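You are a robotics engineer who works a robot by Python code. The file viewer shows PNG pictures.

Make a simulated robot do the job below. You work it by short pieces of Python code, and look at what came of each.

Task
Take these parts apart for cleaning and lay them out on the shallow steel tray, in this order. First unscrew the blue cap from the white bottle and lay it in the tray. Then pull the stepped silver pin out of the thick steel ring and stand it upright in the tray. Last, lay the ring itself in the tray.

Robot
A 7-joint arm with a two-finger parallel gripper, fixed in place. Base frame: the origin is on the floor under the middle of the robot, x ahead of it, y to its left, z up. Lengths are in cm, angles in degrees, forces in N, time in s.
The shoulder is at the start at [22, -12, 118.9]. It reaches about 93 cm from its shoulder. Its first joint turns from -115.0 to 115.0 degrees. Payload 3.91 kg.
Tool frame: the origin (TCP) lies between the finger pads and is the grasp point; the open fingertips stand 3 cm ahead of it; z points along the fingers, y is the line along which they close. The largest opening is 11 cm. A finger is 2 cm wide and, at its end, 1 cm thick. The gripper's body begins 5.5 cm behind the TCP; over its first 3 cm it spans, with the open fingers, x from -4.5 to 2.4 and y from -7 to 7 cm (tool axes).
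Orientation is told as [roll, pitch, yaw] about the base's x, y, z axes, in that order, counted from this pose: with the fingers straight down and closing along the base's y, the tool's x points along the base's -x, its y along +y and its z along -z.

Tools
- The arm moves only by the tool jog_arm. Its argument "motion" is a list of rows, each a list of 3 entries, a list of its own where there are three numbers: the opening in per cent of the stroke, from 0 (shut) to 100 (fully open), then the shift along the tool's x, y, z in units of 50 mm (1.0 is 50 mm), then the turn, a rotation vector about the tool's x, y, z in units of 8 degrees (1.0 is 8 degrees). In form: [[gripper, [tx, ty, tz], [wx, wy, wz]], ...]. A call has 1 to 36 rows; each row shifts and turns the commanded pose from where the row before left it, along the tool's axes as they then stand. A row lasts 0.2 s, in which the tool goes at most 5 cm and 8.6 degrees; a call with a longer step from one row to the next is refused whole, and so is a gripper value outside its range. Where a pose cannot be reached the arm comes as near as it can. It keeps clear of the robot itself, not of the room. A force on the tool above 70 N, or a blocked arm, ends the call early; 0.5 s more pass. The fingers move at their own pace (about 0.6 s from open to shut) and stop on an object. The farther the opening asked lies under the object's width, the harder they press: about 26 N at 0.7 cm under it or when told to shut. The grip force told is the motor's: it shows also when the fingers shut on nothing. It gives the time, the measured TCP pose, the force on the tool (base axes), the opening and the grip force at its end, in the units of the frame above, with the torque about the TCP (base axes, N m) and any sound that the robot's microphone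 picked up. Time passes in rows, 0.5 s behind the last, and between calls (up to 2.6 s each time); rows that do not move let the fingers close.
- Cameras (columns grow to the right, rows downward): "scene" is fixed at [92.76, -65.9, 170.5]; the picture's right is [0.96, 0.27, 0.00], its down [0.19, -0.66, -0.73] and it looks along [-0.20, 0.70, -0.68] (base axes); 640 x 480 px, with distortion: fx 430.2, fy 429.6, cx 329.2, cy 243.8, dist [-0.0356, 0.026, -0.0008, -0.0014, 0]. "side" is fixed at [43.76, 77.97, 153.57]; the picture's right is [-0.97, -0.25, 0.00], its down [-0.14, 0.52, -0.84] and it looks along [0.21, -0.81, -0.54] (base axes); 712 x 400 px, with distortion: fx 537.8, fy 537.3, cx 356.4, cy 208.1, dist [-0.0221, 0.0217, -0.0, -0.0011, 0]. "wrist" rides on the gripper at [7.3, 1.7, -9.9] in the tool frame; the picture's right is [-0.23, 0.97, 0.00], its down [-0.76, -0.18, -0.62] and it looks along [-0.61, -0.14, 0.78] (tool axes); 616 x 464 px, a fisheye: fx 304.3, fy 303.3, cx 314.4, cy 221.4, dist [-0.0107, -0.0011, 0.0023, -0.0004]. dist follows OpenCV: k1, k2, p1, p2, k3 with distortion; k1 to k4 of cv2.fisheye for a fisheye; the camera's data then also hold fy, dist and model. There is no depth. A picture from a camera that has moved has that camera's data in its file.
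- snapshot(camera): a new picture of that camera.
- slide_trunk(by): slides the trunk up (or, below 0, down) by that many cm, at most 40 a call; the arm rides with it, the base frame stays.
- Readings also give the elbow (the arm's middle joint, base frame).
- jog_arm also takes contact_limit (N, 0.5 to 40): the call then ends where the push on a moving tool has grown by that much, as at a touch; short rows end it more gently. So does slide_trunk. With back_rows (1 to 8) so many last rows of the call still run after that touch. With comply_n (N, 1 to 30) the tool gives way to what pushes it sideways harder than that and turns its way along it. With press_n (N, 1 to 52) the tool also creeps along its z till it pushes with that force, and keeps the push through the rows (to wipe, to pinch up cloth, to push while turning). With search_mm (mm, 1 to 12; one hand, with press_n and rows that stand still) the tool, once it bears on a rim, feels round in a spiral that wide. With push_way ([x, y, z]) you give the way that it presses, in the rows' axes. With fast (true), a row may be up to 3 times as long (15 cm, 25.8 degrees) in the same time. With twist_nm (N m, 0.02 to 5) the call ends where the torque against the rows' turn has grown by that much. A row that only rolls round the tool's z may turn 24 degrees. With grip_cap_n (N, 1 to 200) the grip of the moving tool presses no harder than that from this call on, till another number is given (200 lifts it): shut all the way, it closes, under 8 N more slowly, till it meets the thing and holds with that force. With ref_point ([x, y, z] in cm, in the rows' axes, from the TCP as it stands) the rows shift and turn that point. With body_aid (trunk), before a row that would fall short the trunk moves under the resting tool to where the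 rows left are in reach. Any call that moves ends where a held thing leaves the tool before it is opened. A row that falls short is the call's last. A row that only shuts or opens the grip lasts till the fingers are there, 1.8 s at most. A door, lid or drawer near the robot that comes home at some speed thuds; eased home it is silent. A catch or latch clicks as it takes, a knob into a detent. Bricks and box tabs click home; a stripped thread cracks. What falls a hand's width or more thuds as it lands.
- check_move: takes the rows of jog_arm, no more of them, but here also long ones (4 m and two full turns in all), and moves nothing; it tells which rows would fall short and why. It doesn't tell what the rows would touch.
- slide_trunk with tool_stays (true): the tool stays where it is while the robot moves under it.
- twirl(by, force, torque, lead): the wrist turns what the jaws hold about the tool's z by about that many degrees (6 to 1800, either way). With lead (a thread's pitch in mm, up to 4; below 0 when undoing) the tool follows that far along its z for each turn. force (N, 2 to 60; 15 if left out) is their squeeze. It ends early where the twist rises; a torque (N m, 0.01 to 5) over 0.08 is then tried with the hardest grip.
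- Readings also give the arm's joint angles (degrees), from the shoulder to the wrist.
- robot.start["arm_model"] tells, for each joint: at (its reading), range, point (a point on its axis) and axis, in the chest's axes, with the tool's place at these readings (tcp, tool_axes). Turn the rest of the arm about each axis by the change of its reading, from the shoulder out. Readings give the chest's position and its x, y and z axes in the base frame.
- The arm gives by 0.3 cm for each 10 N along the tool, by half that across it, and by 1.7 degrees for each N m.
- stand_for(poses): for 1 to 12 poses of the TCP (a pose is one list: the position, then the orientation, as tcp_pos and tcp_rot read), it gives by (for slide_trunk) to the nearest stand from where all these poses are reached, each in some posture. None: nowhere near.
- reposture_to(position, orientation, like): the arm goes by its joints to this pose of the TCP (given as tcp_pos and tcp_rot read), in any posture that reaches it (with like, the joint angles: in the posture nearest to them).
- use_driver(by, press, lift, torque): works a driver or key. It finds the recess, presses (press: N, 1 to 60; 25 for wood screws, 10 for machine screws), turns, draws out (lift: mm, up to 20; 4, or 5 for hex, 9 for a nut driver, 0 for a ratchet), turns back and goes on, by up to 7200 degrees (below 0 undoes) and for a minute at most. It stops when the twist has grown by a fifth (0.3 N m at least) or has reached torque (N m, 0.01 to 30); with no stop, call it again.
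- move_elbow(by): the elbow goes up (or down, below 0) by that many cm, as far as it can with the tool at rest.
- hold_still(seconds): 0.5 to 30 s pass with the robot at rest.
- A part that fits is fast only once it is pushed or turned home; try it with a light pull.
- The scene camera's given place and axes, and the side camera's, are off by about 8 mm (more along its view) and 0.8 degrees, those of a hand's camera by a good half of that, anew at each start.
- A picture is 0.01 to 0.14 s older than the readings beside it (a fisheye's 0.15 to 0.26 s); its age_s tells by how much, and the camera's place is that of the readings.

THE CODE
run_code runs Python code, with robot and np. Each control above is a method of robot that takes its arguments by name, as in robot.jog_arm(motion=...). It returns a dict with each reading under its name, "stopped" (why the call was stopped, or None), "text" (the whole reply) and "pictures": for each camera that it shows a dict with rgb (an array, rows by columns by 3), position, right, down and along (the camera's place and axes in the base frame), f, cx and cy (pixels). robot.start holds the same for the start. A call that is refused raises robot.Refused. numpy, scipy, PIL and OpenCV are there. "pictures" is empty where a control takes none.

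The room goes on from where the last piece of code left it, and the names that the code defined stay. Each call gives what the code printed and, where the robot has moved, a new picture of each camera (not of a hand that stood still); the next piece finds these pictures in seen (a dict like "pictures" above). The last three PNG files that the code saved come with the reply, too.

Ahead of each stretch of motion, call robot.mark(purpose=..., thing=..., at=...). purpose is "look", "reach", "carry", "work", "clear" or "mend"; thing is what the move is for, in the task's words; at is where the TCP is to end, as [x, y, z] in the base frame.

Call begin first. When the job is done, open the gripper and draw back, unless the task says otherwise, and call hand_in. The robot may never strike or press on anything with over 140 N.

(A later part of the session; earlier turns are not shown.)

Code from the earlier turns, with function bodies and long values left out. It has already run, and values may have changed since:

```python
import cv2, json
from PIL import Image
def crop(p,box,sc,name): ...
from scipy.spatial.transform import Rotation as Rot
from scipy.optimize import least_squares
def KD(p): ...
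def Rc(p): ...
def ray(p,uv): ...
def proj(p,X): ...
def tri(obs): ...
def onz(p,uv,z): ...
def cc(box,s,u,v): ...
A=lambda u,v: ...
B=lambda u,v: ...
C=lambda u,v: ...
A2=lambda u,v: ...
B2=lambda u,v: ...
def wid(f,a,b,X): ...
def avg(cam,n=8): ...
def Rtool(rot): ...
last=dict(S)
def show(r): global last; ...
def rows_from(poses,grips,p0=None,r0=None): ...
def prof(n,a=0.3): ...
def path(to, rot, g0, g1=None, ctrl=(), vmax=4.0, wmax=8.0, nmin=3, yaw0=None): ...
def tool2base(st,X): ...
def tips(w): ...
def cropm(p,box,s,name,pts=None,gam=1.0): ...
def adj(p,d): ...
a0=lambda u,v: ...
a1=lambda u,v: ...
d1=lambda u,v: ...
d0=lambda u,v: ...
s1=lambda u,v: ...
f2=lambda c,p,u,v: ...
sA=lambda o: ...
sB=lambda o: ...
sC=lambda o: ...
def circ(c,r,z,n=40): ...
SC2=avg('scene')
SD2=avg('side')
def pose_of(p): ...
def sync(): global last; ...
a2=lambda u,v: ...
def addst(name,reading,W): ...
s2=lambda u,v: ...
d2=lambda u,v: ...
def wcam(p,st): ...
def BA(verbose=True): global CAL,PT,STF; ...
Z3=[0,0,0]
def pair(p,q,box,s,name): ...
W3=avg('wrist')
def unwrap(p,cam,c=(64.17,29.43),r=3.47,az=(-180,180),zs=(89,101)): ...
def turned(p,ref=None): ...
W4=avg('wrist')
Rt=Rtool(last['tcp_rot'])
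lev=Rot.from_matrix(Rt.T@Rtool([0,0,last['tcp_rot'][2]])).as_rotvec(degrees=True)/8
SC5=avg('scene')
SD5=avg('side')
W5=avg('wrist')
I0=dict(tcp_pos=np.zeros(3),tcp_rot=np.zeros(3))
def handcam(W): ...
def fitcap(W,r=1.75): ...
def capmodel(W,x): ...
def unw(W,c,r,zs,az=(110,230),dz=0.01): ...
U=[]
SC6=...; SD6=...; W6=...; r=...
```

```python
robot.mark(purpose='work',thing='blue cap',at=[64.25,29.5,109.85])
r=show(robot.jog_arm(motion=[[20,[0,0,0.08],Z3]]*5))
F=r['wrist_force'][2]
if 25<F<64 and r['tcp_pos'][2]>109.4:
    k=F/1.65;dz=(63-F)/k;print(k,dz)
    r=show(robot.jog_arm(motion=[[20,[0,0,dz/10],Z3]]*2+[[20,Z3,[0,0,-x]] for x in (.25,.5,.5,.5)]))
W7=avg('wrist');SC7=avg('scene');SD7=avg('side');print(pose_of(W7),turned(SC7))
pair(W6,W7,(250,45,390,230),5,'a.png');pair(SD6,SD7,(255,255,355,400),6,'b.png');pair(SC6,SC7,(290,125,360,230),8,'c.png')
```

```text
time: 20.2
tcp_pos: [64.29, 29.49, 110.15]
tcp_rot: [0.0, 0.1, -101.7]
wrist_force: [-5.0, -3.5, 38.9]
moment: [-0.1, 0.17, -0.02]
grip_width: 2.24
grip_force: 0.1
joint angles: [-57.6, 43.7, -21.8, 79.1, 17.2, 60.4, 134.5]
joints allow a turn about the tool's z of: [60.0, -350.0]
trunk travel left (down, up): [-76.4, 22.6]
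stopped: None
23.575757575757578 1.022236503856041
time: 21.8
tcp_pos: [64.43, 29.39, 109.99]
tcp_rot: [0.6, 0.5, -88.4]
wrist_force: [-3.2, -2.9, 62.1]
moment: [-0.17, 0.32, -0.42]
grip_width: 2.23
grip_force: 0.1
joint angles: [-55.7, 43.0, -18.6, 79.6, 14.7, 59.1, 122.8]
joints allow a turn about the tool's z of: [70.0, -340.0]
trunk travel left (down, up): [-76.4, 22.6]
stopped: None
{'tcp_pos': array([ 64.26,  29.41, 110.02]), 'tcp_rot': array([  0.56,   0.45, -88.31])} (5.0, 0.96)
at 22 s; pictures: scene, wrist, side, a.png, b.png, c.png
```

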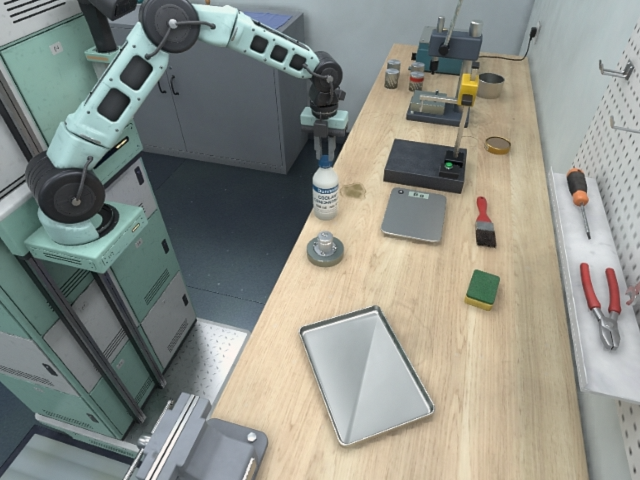

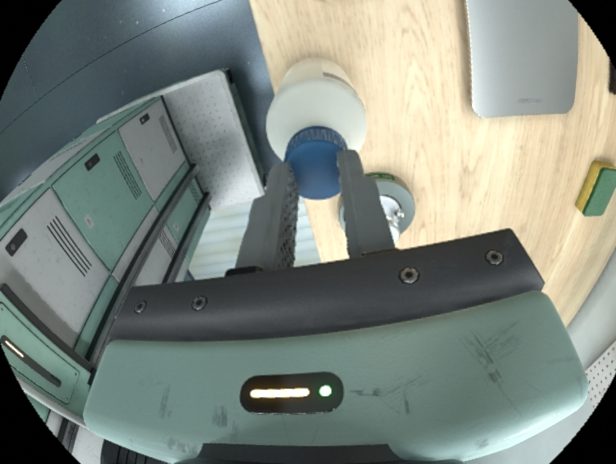

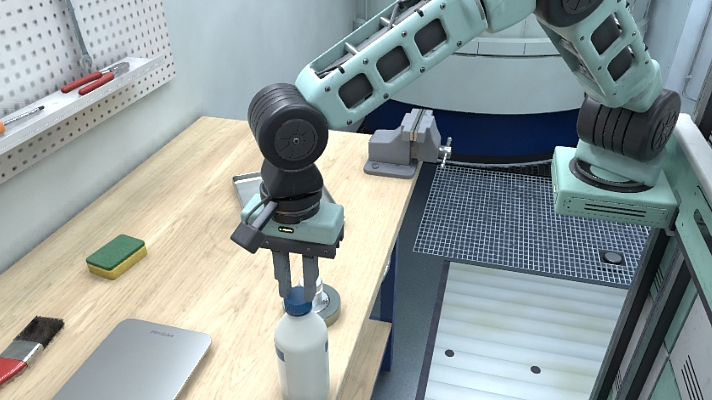

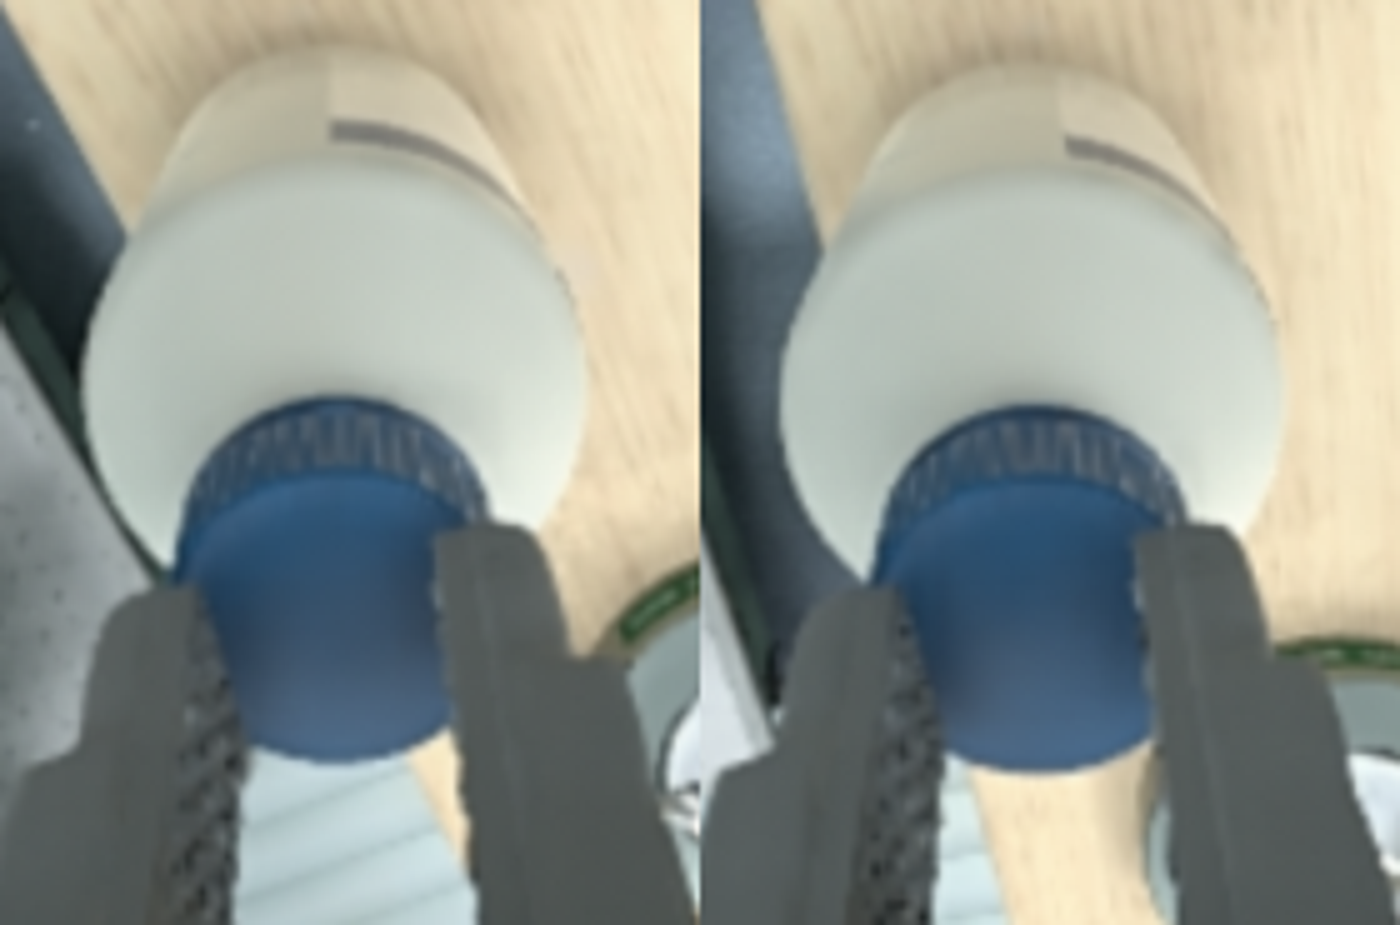

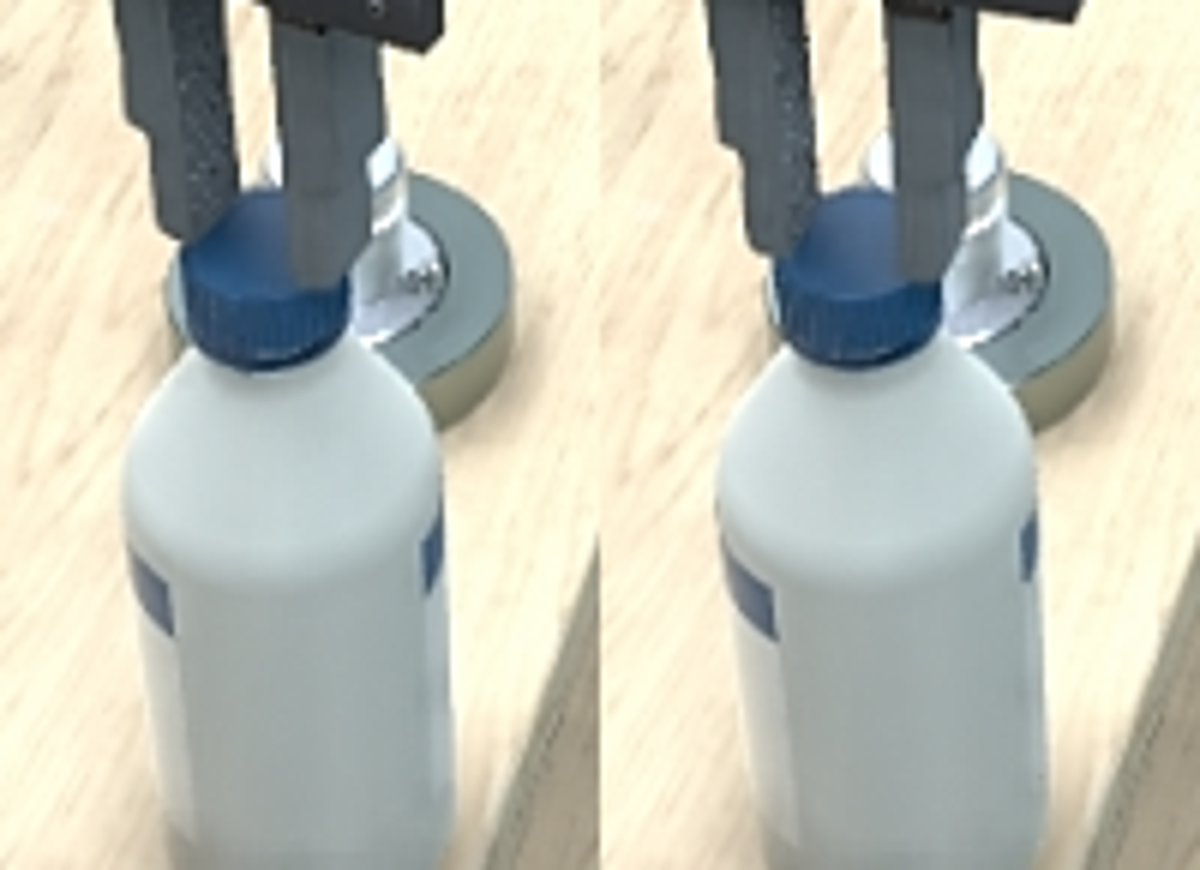

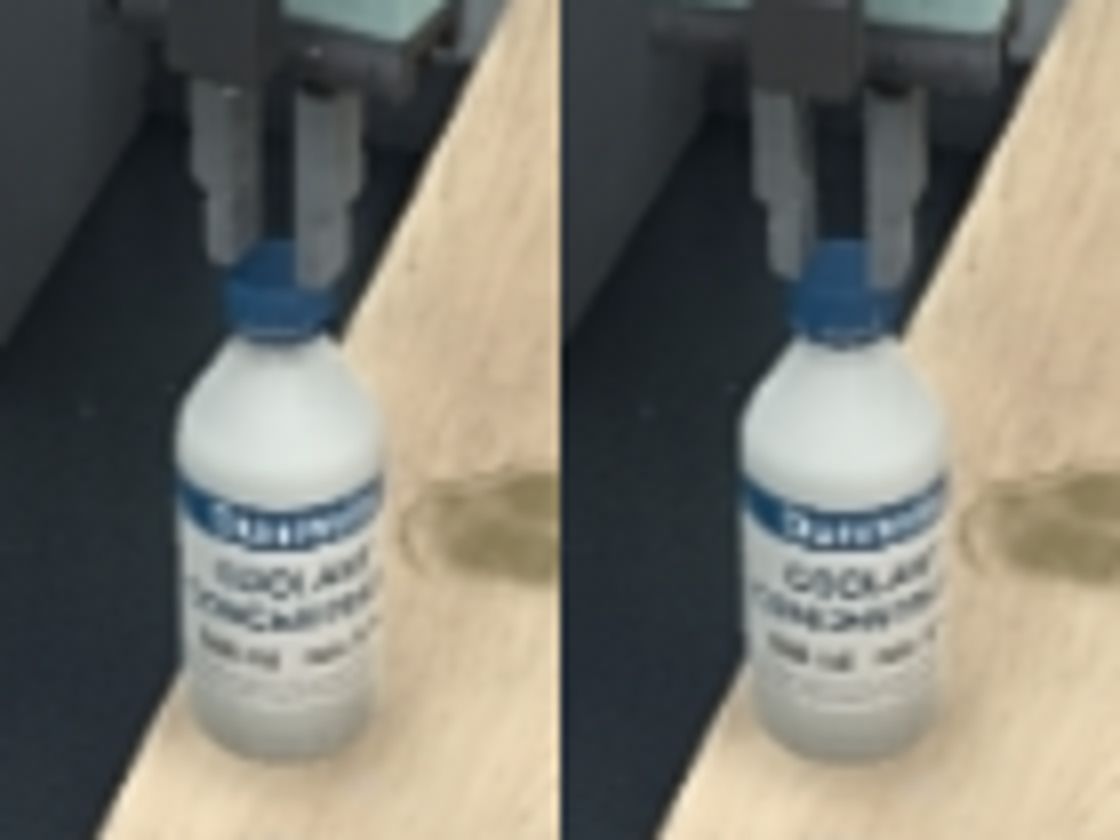

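```python
robot.mark(purpose='work',thing='blue cap',at=[64.35,29.4,110.0])
r=show(robot.jog_arm(motion=[[20,Z3,[0,0,-x]] for x in (.35,.5,.5,.5)]))
W8=avg('wrist');SC8=avg('scene');SD8=avg('side');print(pose_of(W8),turned(SC8))
pair(W7,W8,(250,45,390,230),5,'a.png');pair(SD7,SD8,(255,255,355,400),6,'b.png')
def ribs(W,zt,c=(-.04,-.05)):
    u=unw(W,c,1.76,(zt-2.0,zt+0.1))
    pr=u[50:150].mean((0,2));pr=pr-cv2.GaussianBlur(pr[None],(0,0),60)[0];az=np.arange(110,230,.1);wn=np.exp(-((az-168)/25)**2)
    z=(pr*wn*np.exp(-1j*37*np.radians(az-168))).sum();print(abs(z),np.degrees(np.angle(z))/37);return u
Image.fromarray(np.clip((np.vstack([ribs(W6,-3.25),ribs(W7,-3.0),ribs(W8,-3.0)])-30)*3,0,255).astype(np.uint8)).save('c.png')
```

```text
time: 22.9
tcp_pos: [64.47, 29.41, 110.0]
tcp_rot: [0.3, 0.3, -73.6]
wrist_force: [-1.3, -3.9, 57.7]
moment: [-0.15, 0.18, -0.2]
grip_width: 2.23
grip_force: 0.0
joint angles: [-53.4, 42.8, -14.9, 79.1, 11.9, 59.3, 109.8]
joints allow a turn about the tool's z of: [90.0, -330.0]
trunk travel left (down, up): [-76.4, 22.6]
stopped: None
{'tcp_pos': array([ 64.42,  29.32, 110.04]), 'tcp_rot': array([  0.2 ,   0.28, -73.45])} (5.5, 0.95)
953.2778321185275 4.103743361143564
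879.0032789165092 4.319552483698962
839.8822203562509 4.117998695827243
at 23 s; pictures: scene, wrist, side, a.png, b.png, c.png
```

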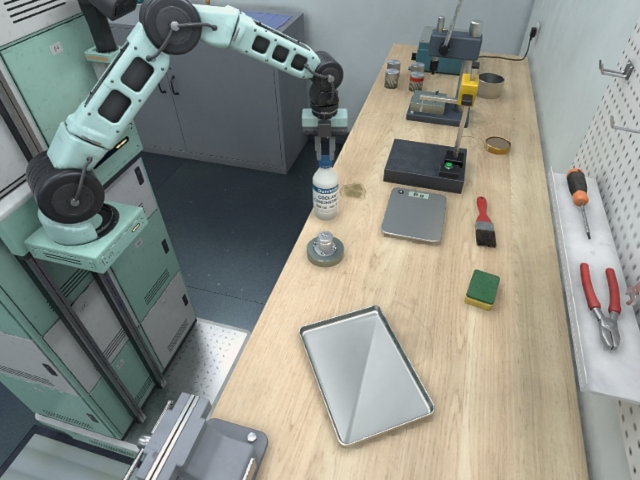

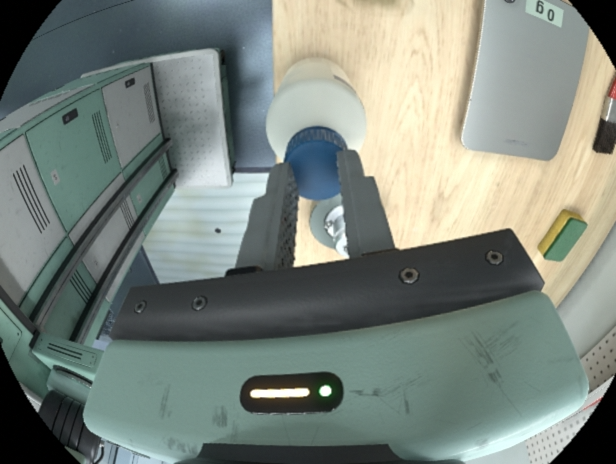

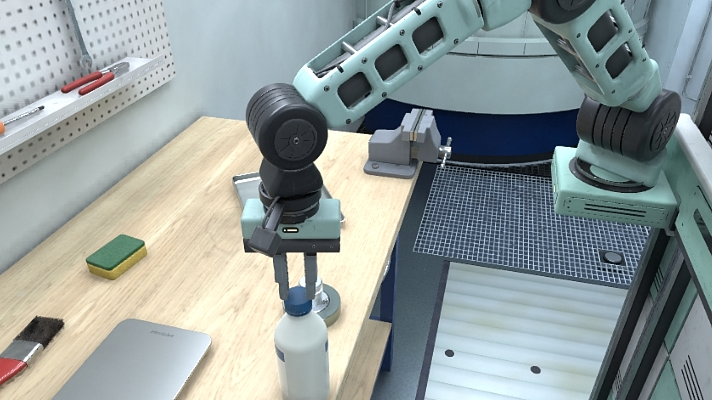

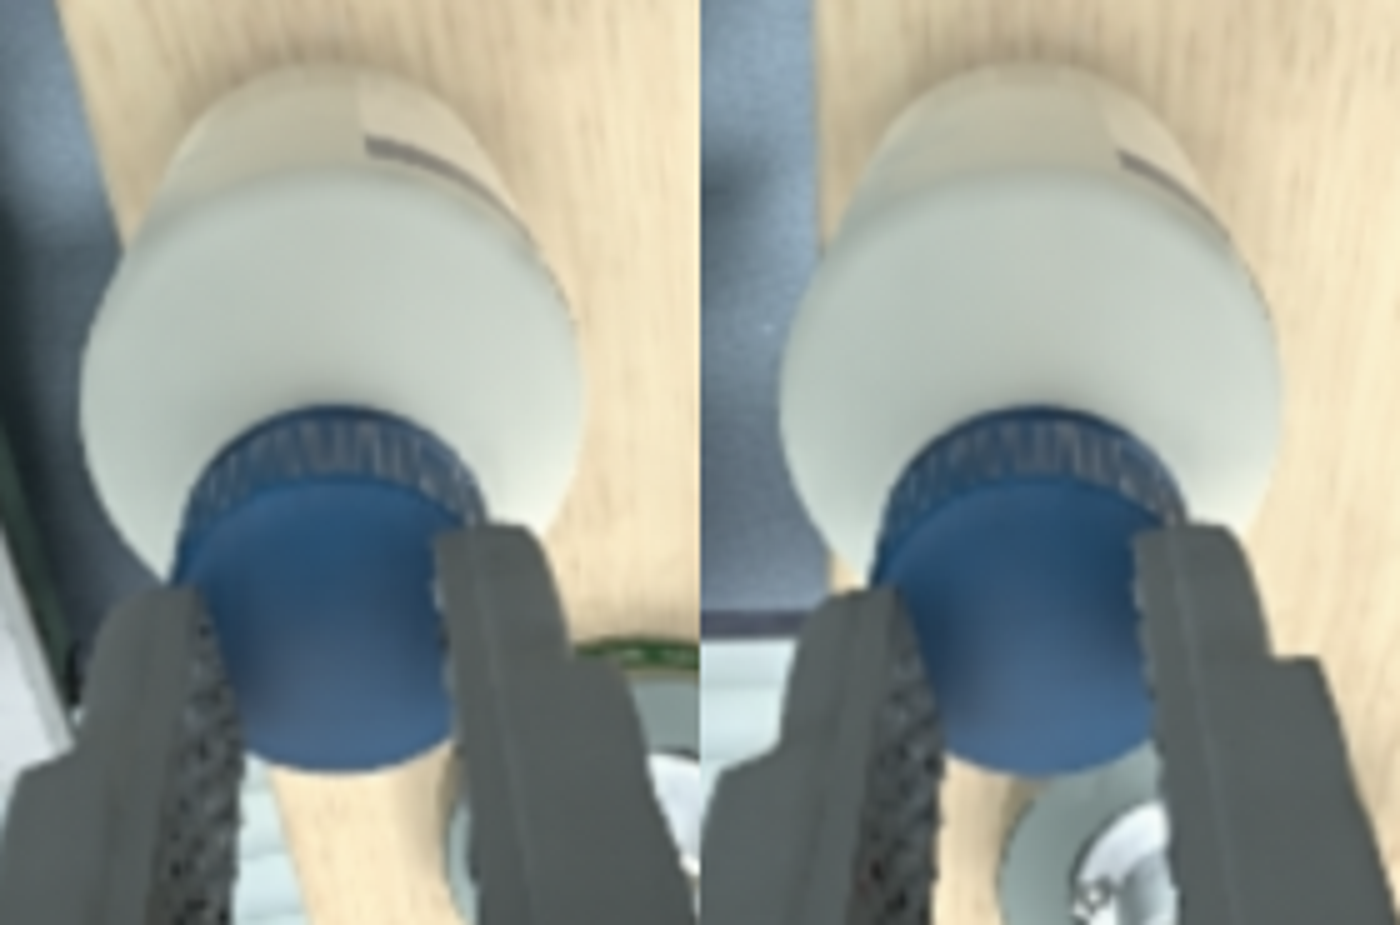

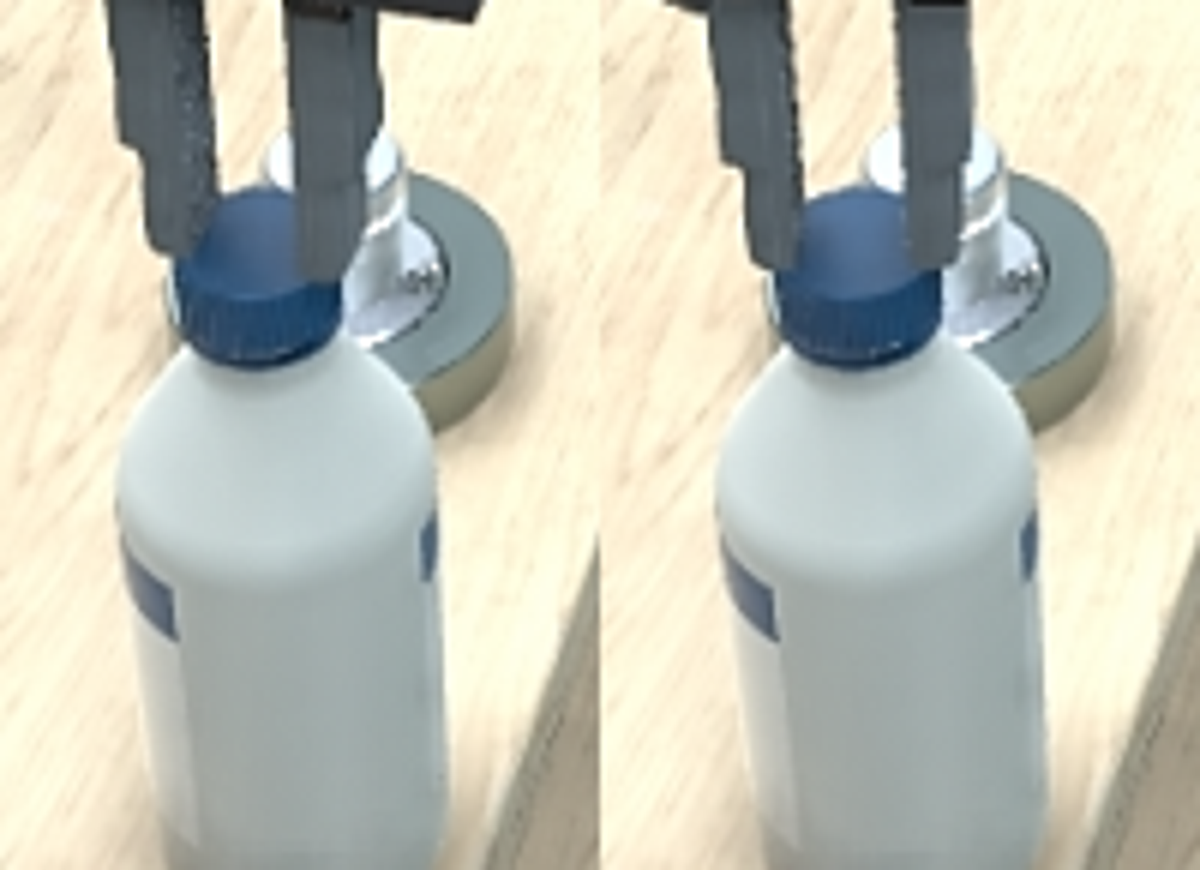

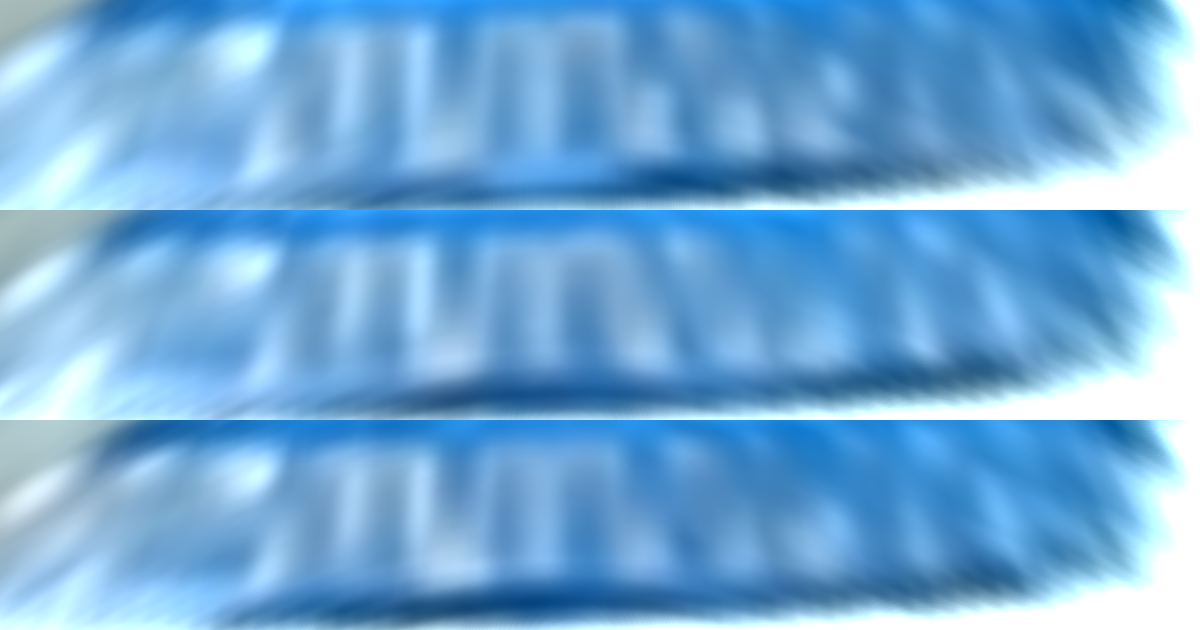

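```python
robot.mark(purpose='work',thing='blue cap',at=[64.35,29.4,110.05])
r=show(robot.jog_arm(motion=[[20,[0,0,-z],[0,0,-x]] for z,x in ((.02,.5),(.06,.8),(.08,.8),(.1,.8),(.1,.8),(.06,.5))]))
W9=avg('wrist');SC9=avg('scene');SD9=avg('side');print(pose_of(W9),turned(SC9))
pair(W8,W9,(250,45,390,230),5,'a.png');pair(SD8,SD9,(255,255,355,400),6,'b.png')
```

```text
time: 24.6
tcp_pos: [64.36, 29.45, 110.26]
tcp_rot: [0.1, -0.3, -39.4]
wrist_force: [1.2, 0.8, 14.5]
moment: [0.02, -0.06, -0.09]
grip_width: 2.23
grip_force: 0.1
joint angles: [-48.7, 41.8, -6.9, 79.3, 5.1, 59.0, 80.3]
joints allow a turn about the tool's z of: [120.0, -290.0]
trunk travel left (down, up): [-76.4, 22.6]
stopped: None
{'tcp_pos': array([ 64.38,  29.52, 110.05]), 'tcp_rot': array([  0.12,  -0.23, -39.17])} (5.25, 0.95)
at 25 s; pictures: scene, wrist, side, a.png, b.png
```

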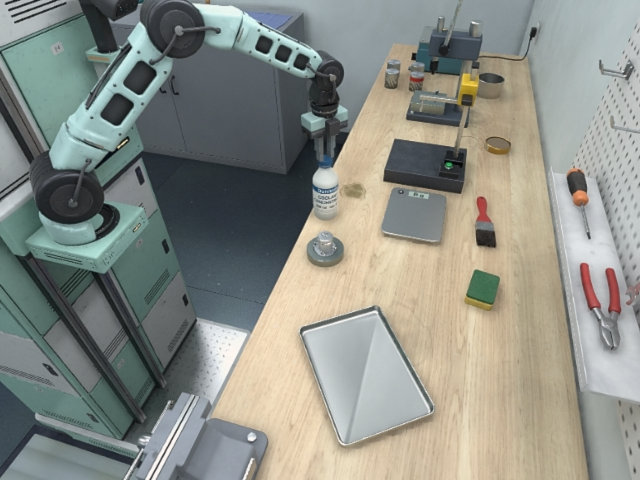

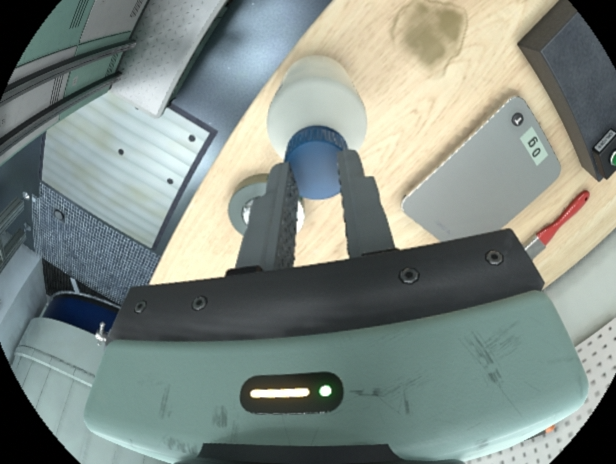

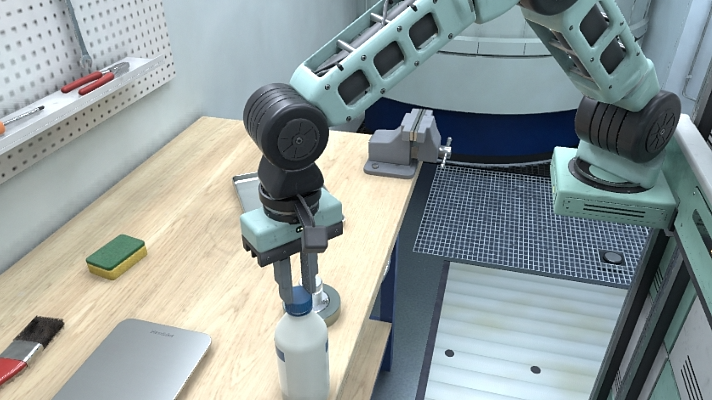

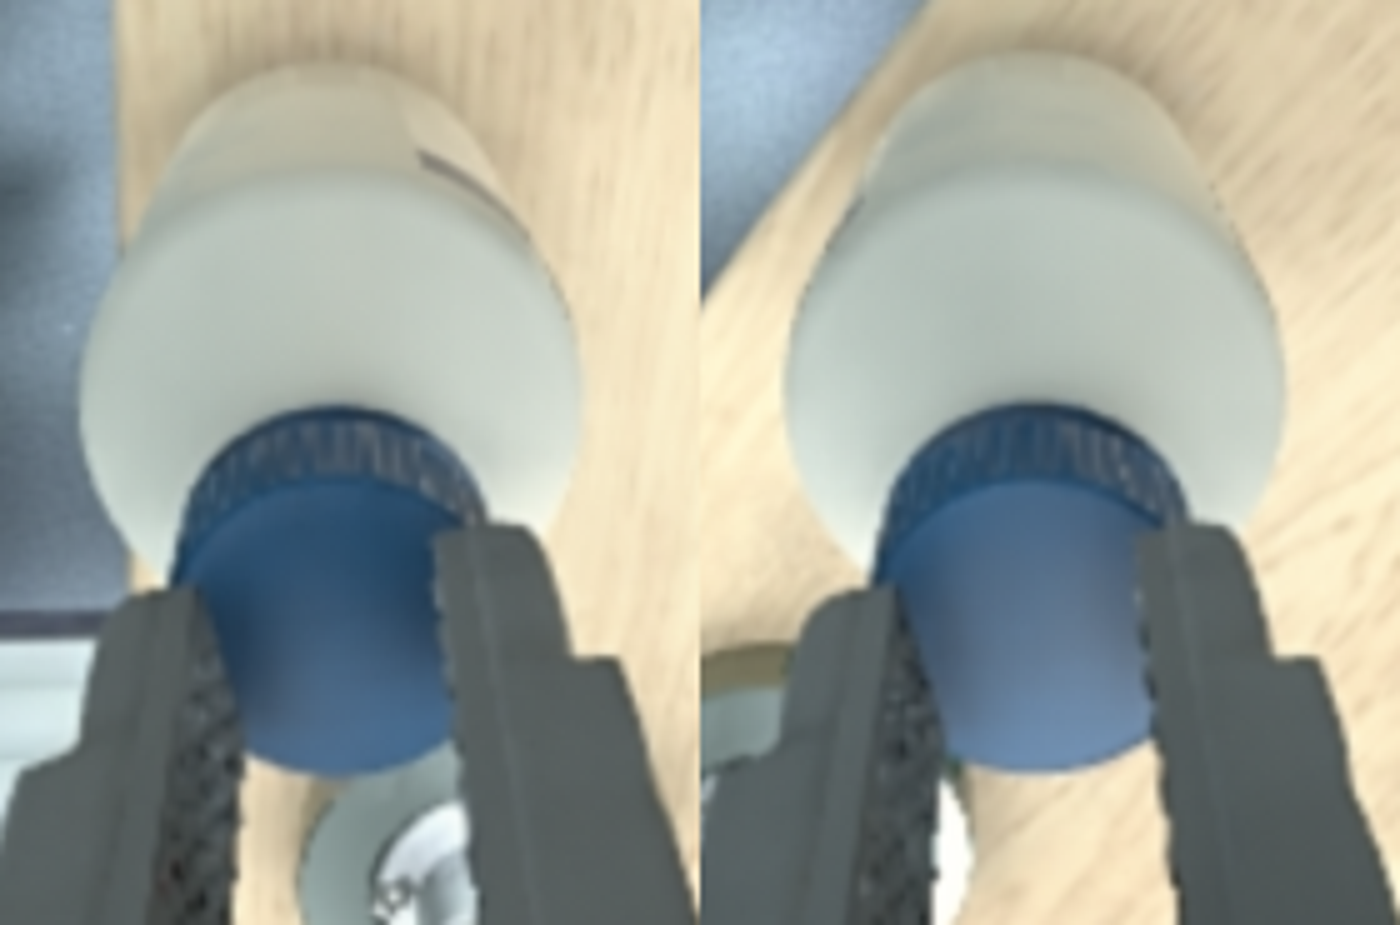

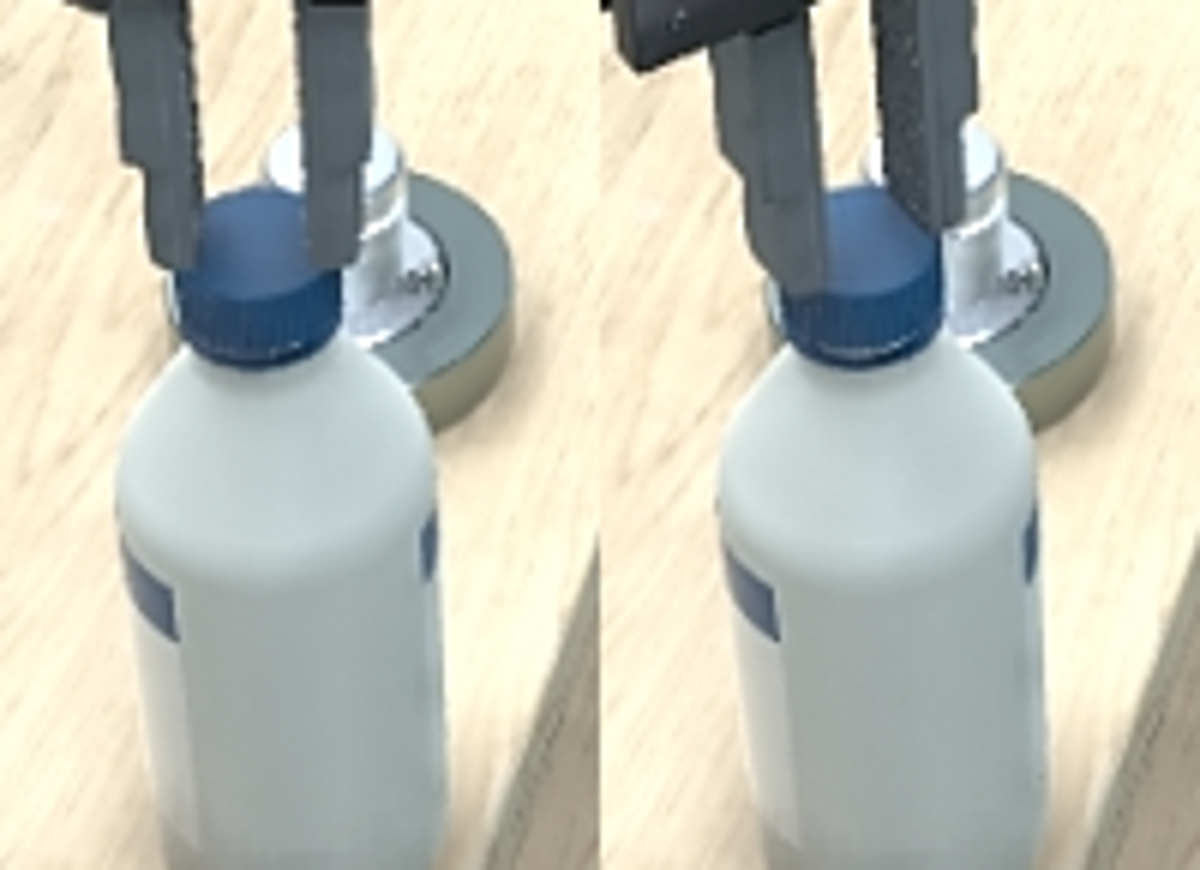

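```python
robot.mark(purpose='reach',thing='blue cap',at=[64.35,29.45,108.55])
rows=[[20,[0,0,-0.1],Z3],[20,[0,0,-0.14],Z3],[42,[0,0,-0.02],[0,0,0.6]],[42,Z3,[0,0,2]],[42,Z3,[0,0,2.6]],[42,Z3,[0,0,2.2]],[42,[0,0,0.1],[0,0,1]],[42,[0,0,0.16],[0,0,.7]],[42,[0,0,0.12],[0,0,.3]],[42,[0,0,0.06],Z3]]
r=show(robot.jog_arm(motion=rows))
W10=avg('wrist');print(pose_of(W10))
zt=107.1-(r['tcp_pos'][2]+pose_of(W10)['tcp_pos'][2])/2
ob=np.array(fitcap(W10));o=least_squares(lambda x:np.array(capmodel(W10,[x[0],x[1],zt]))-ob,[0,0]);print(zt,ob,o.x,o.fun)
pair(W3,W10,(250,45,390,230),5,'a.png')
```

```text
time: 27.0
tcp_pos: [64.3, 29.35, 108.4]
tcp_rot: [-0.2, -0.3, -114.2]
wrist_force: [-0.9, 0.3, 0.1]
moment: [0.05, -0.02, -0.06]
grip_width: 4.62
grip_force: 0.0
joint angles: [-58.8, 45.0, -23.6, 80.2, 19.4, 59.1, 145.5]
joints allow a turn about the tool's z of: [50.0, -360.0]
trunk travel left (down, up): [-76.4, 22.6]
stopped: None
{'tcp_pos': array([ 64.28,  29.4 , 108.36]), 'tcp_rot': array([  -0.35,   -0.33, -114.05])}
-1.2815818780171924 [135.12 216.12 280.12 355.12] [-0.21  0.08] [-0.01  0.24 -1.2   1.2 ]
at 27 s; pictures: scene, wrist, side, a.png
```

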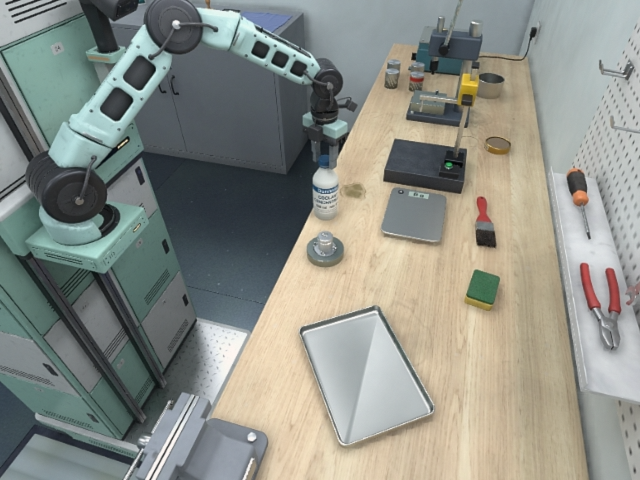

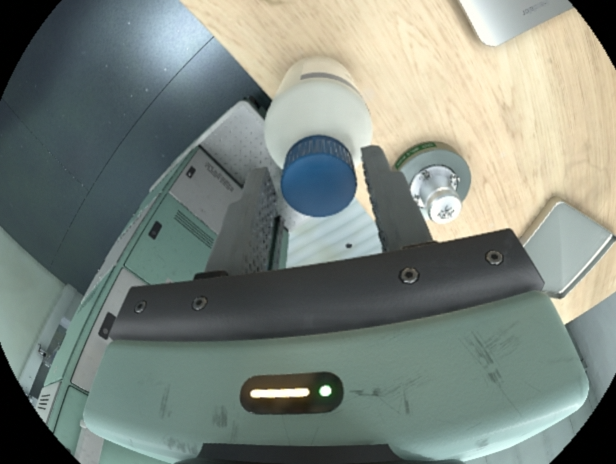

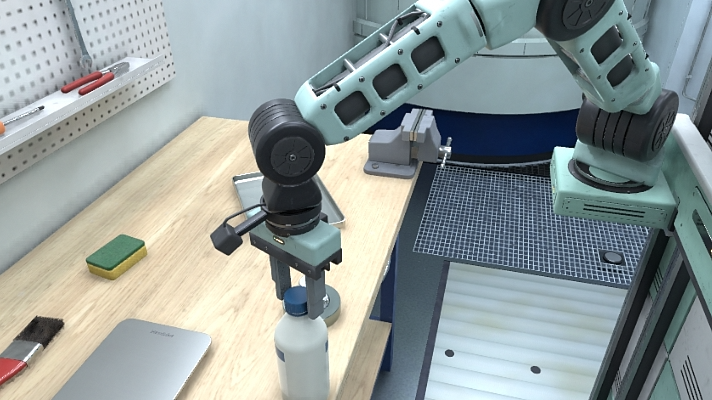

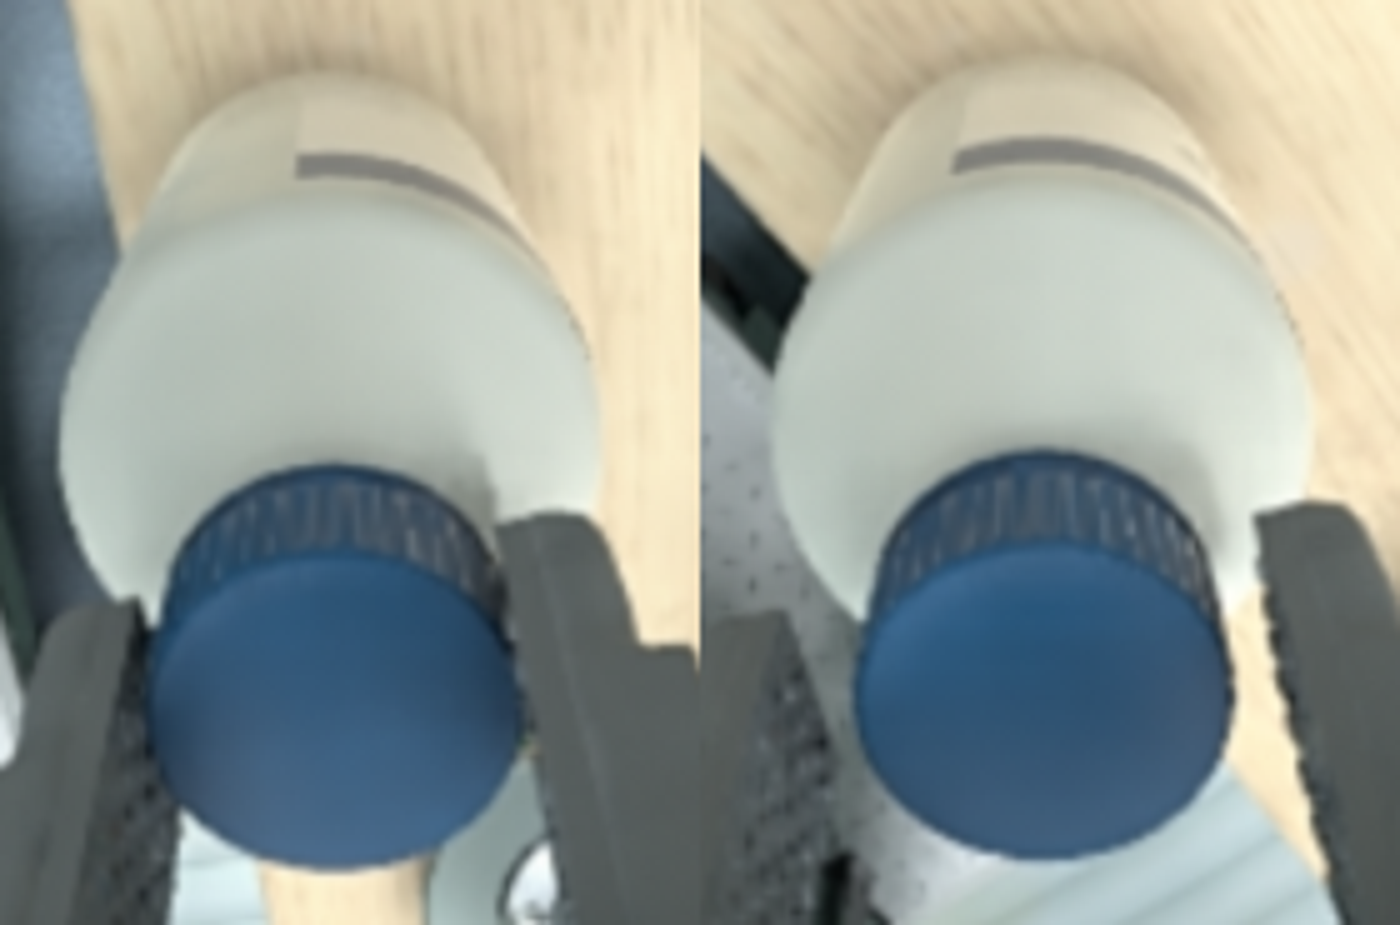

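```python
robot.mark(purpose='work',thing='blue cap',at=[64.38,29.45,108.7])
r=show(robot.jog_arm(motion=[[36,[0.024,0.022,0],Z3],[0,Z3,Z3]]))
r=show(robot.jog_arm(motion=[[0,Z3,Z3]]*2+[[0,Z3,[0,0,-x]] for x in (.4,.9,1.4,1.4,1.4,1.4,.9,.4)],press_n=22))
t=turned(avg('scene',3));print(t)
if abs(t[0]-5)<8 and t[1]>0.7 and r['stopped'] is None:
    r=show(robot.jog_arm(motion=[[0,Z3,[0,0,-x]] for x in [.4,.9]+[1.5]*17+[.9,.4]],press_n=20))
W11=avg('wrist');SC11=avg('scene');SD11=avg('side');print(pose_of(W11),turned(SC11))
pair(W10,W11,(250,45,390,230),5,'a.png');pair(SD9,SD11,(255,255,355,400),6,'b.png');pair(SC9,SC11,(290,125,360,230),8,'c.png')
```

```text
time: 28.1
tcp_pos: [64.3, 29.58, 108.26]
tcp_rot: [-0.6, -0.2, -114.1]
wrist_force: [-0.6, -0.8, -0.1]
moment: [-0.02, 0.19, -0.02]
grip_width: 3.42
grip_force: 26.0
joint angles: [-58.5, 45.2, -23.5, 79.6, 19.5, 59.5, 145.4]
joints allow a turn about the tool's z of: [50.0, -360.0]
trunk travel left (down, up): [-76.4, 22.6]
stopped: None
time: 30.5
tcp_pos: [64.47, 29.54, 108.58]
tcp_rot: [-0.3, -0.1, -49.2]
wrist_force: [-2.7, -1.0, 21.1]
moment: [-0.23, 0.14, -0.06]
grip_width: 3.42
grip_force: 25.9
joint angles: [-49.4, 43.6, -8.2, 79.2, 6.8, 58.1, 89.0]
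joints allow a turn about the tool's z of: [110.0, -300.0]
trunk travel left (down, up): [-76.4, 22.6]
stopped: None
(6.25, 0.92)
time: 35.1
tcp_pos: [64.57, 29.5, 108.68]
tcp_rot: [-0.2, 0.0, 175.8]
wrist_force: [-1.2, -0.9, 21.1]
moment: [0.17, 0.05, -0.09]
grip_width: 3.42
grip_force: 26.2
joint angles: [-19.6, 50.4, 43.3, 79.4, -35.7, 64.2, -107.9]
joints allow a turn about the tool's z of: [340.0, -80.0]
trunk travel left (down, up): [-76.4, 22.6]
stopped: None
{'tcp_pos': array([ 64.52,  29.47, 108.56]), 'tcp_rot': array([ -0.17,  -0.21, 175.96])} (7.0, 0.9)
at 35 s; pictures: scene, wrist, side, a.png, b.png, c.png
```

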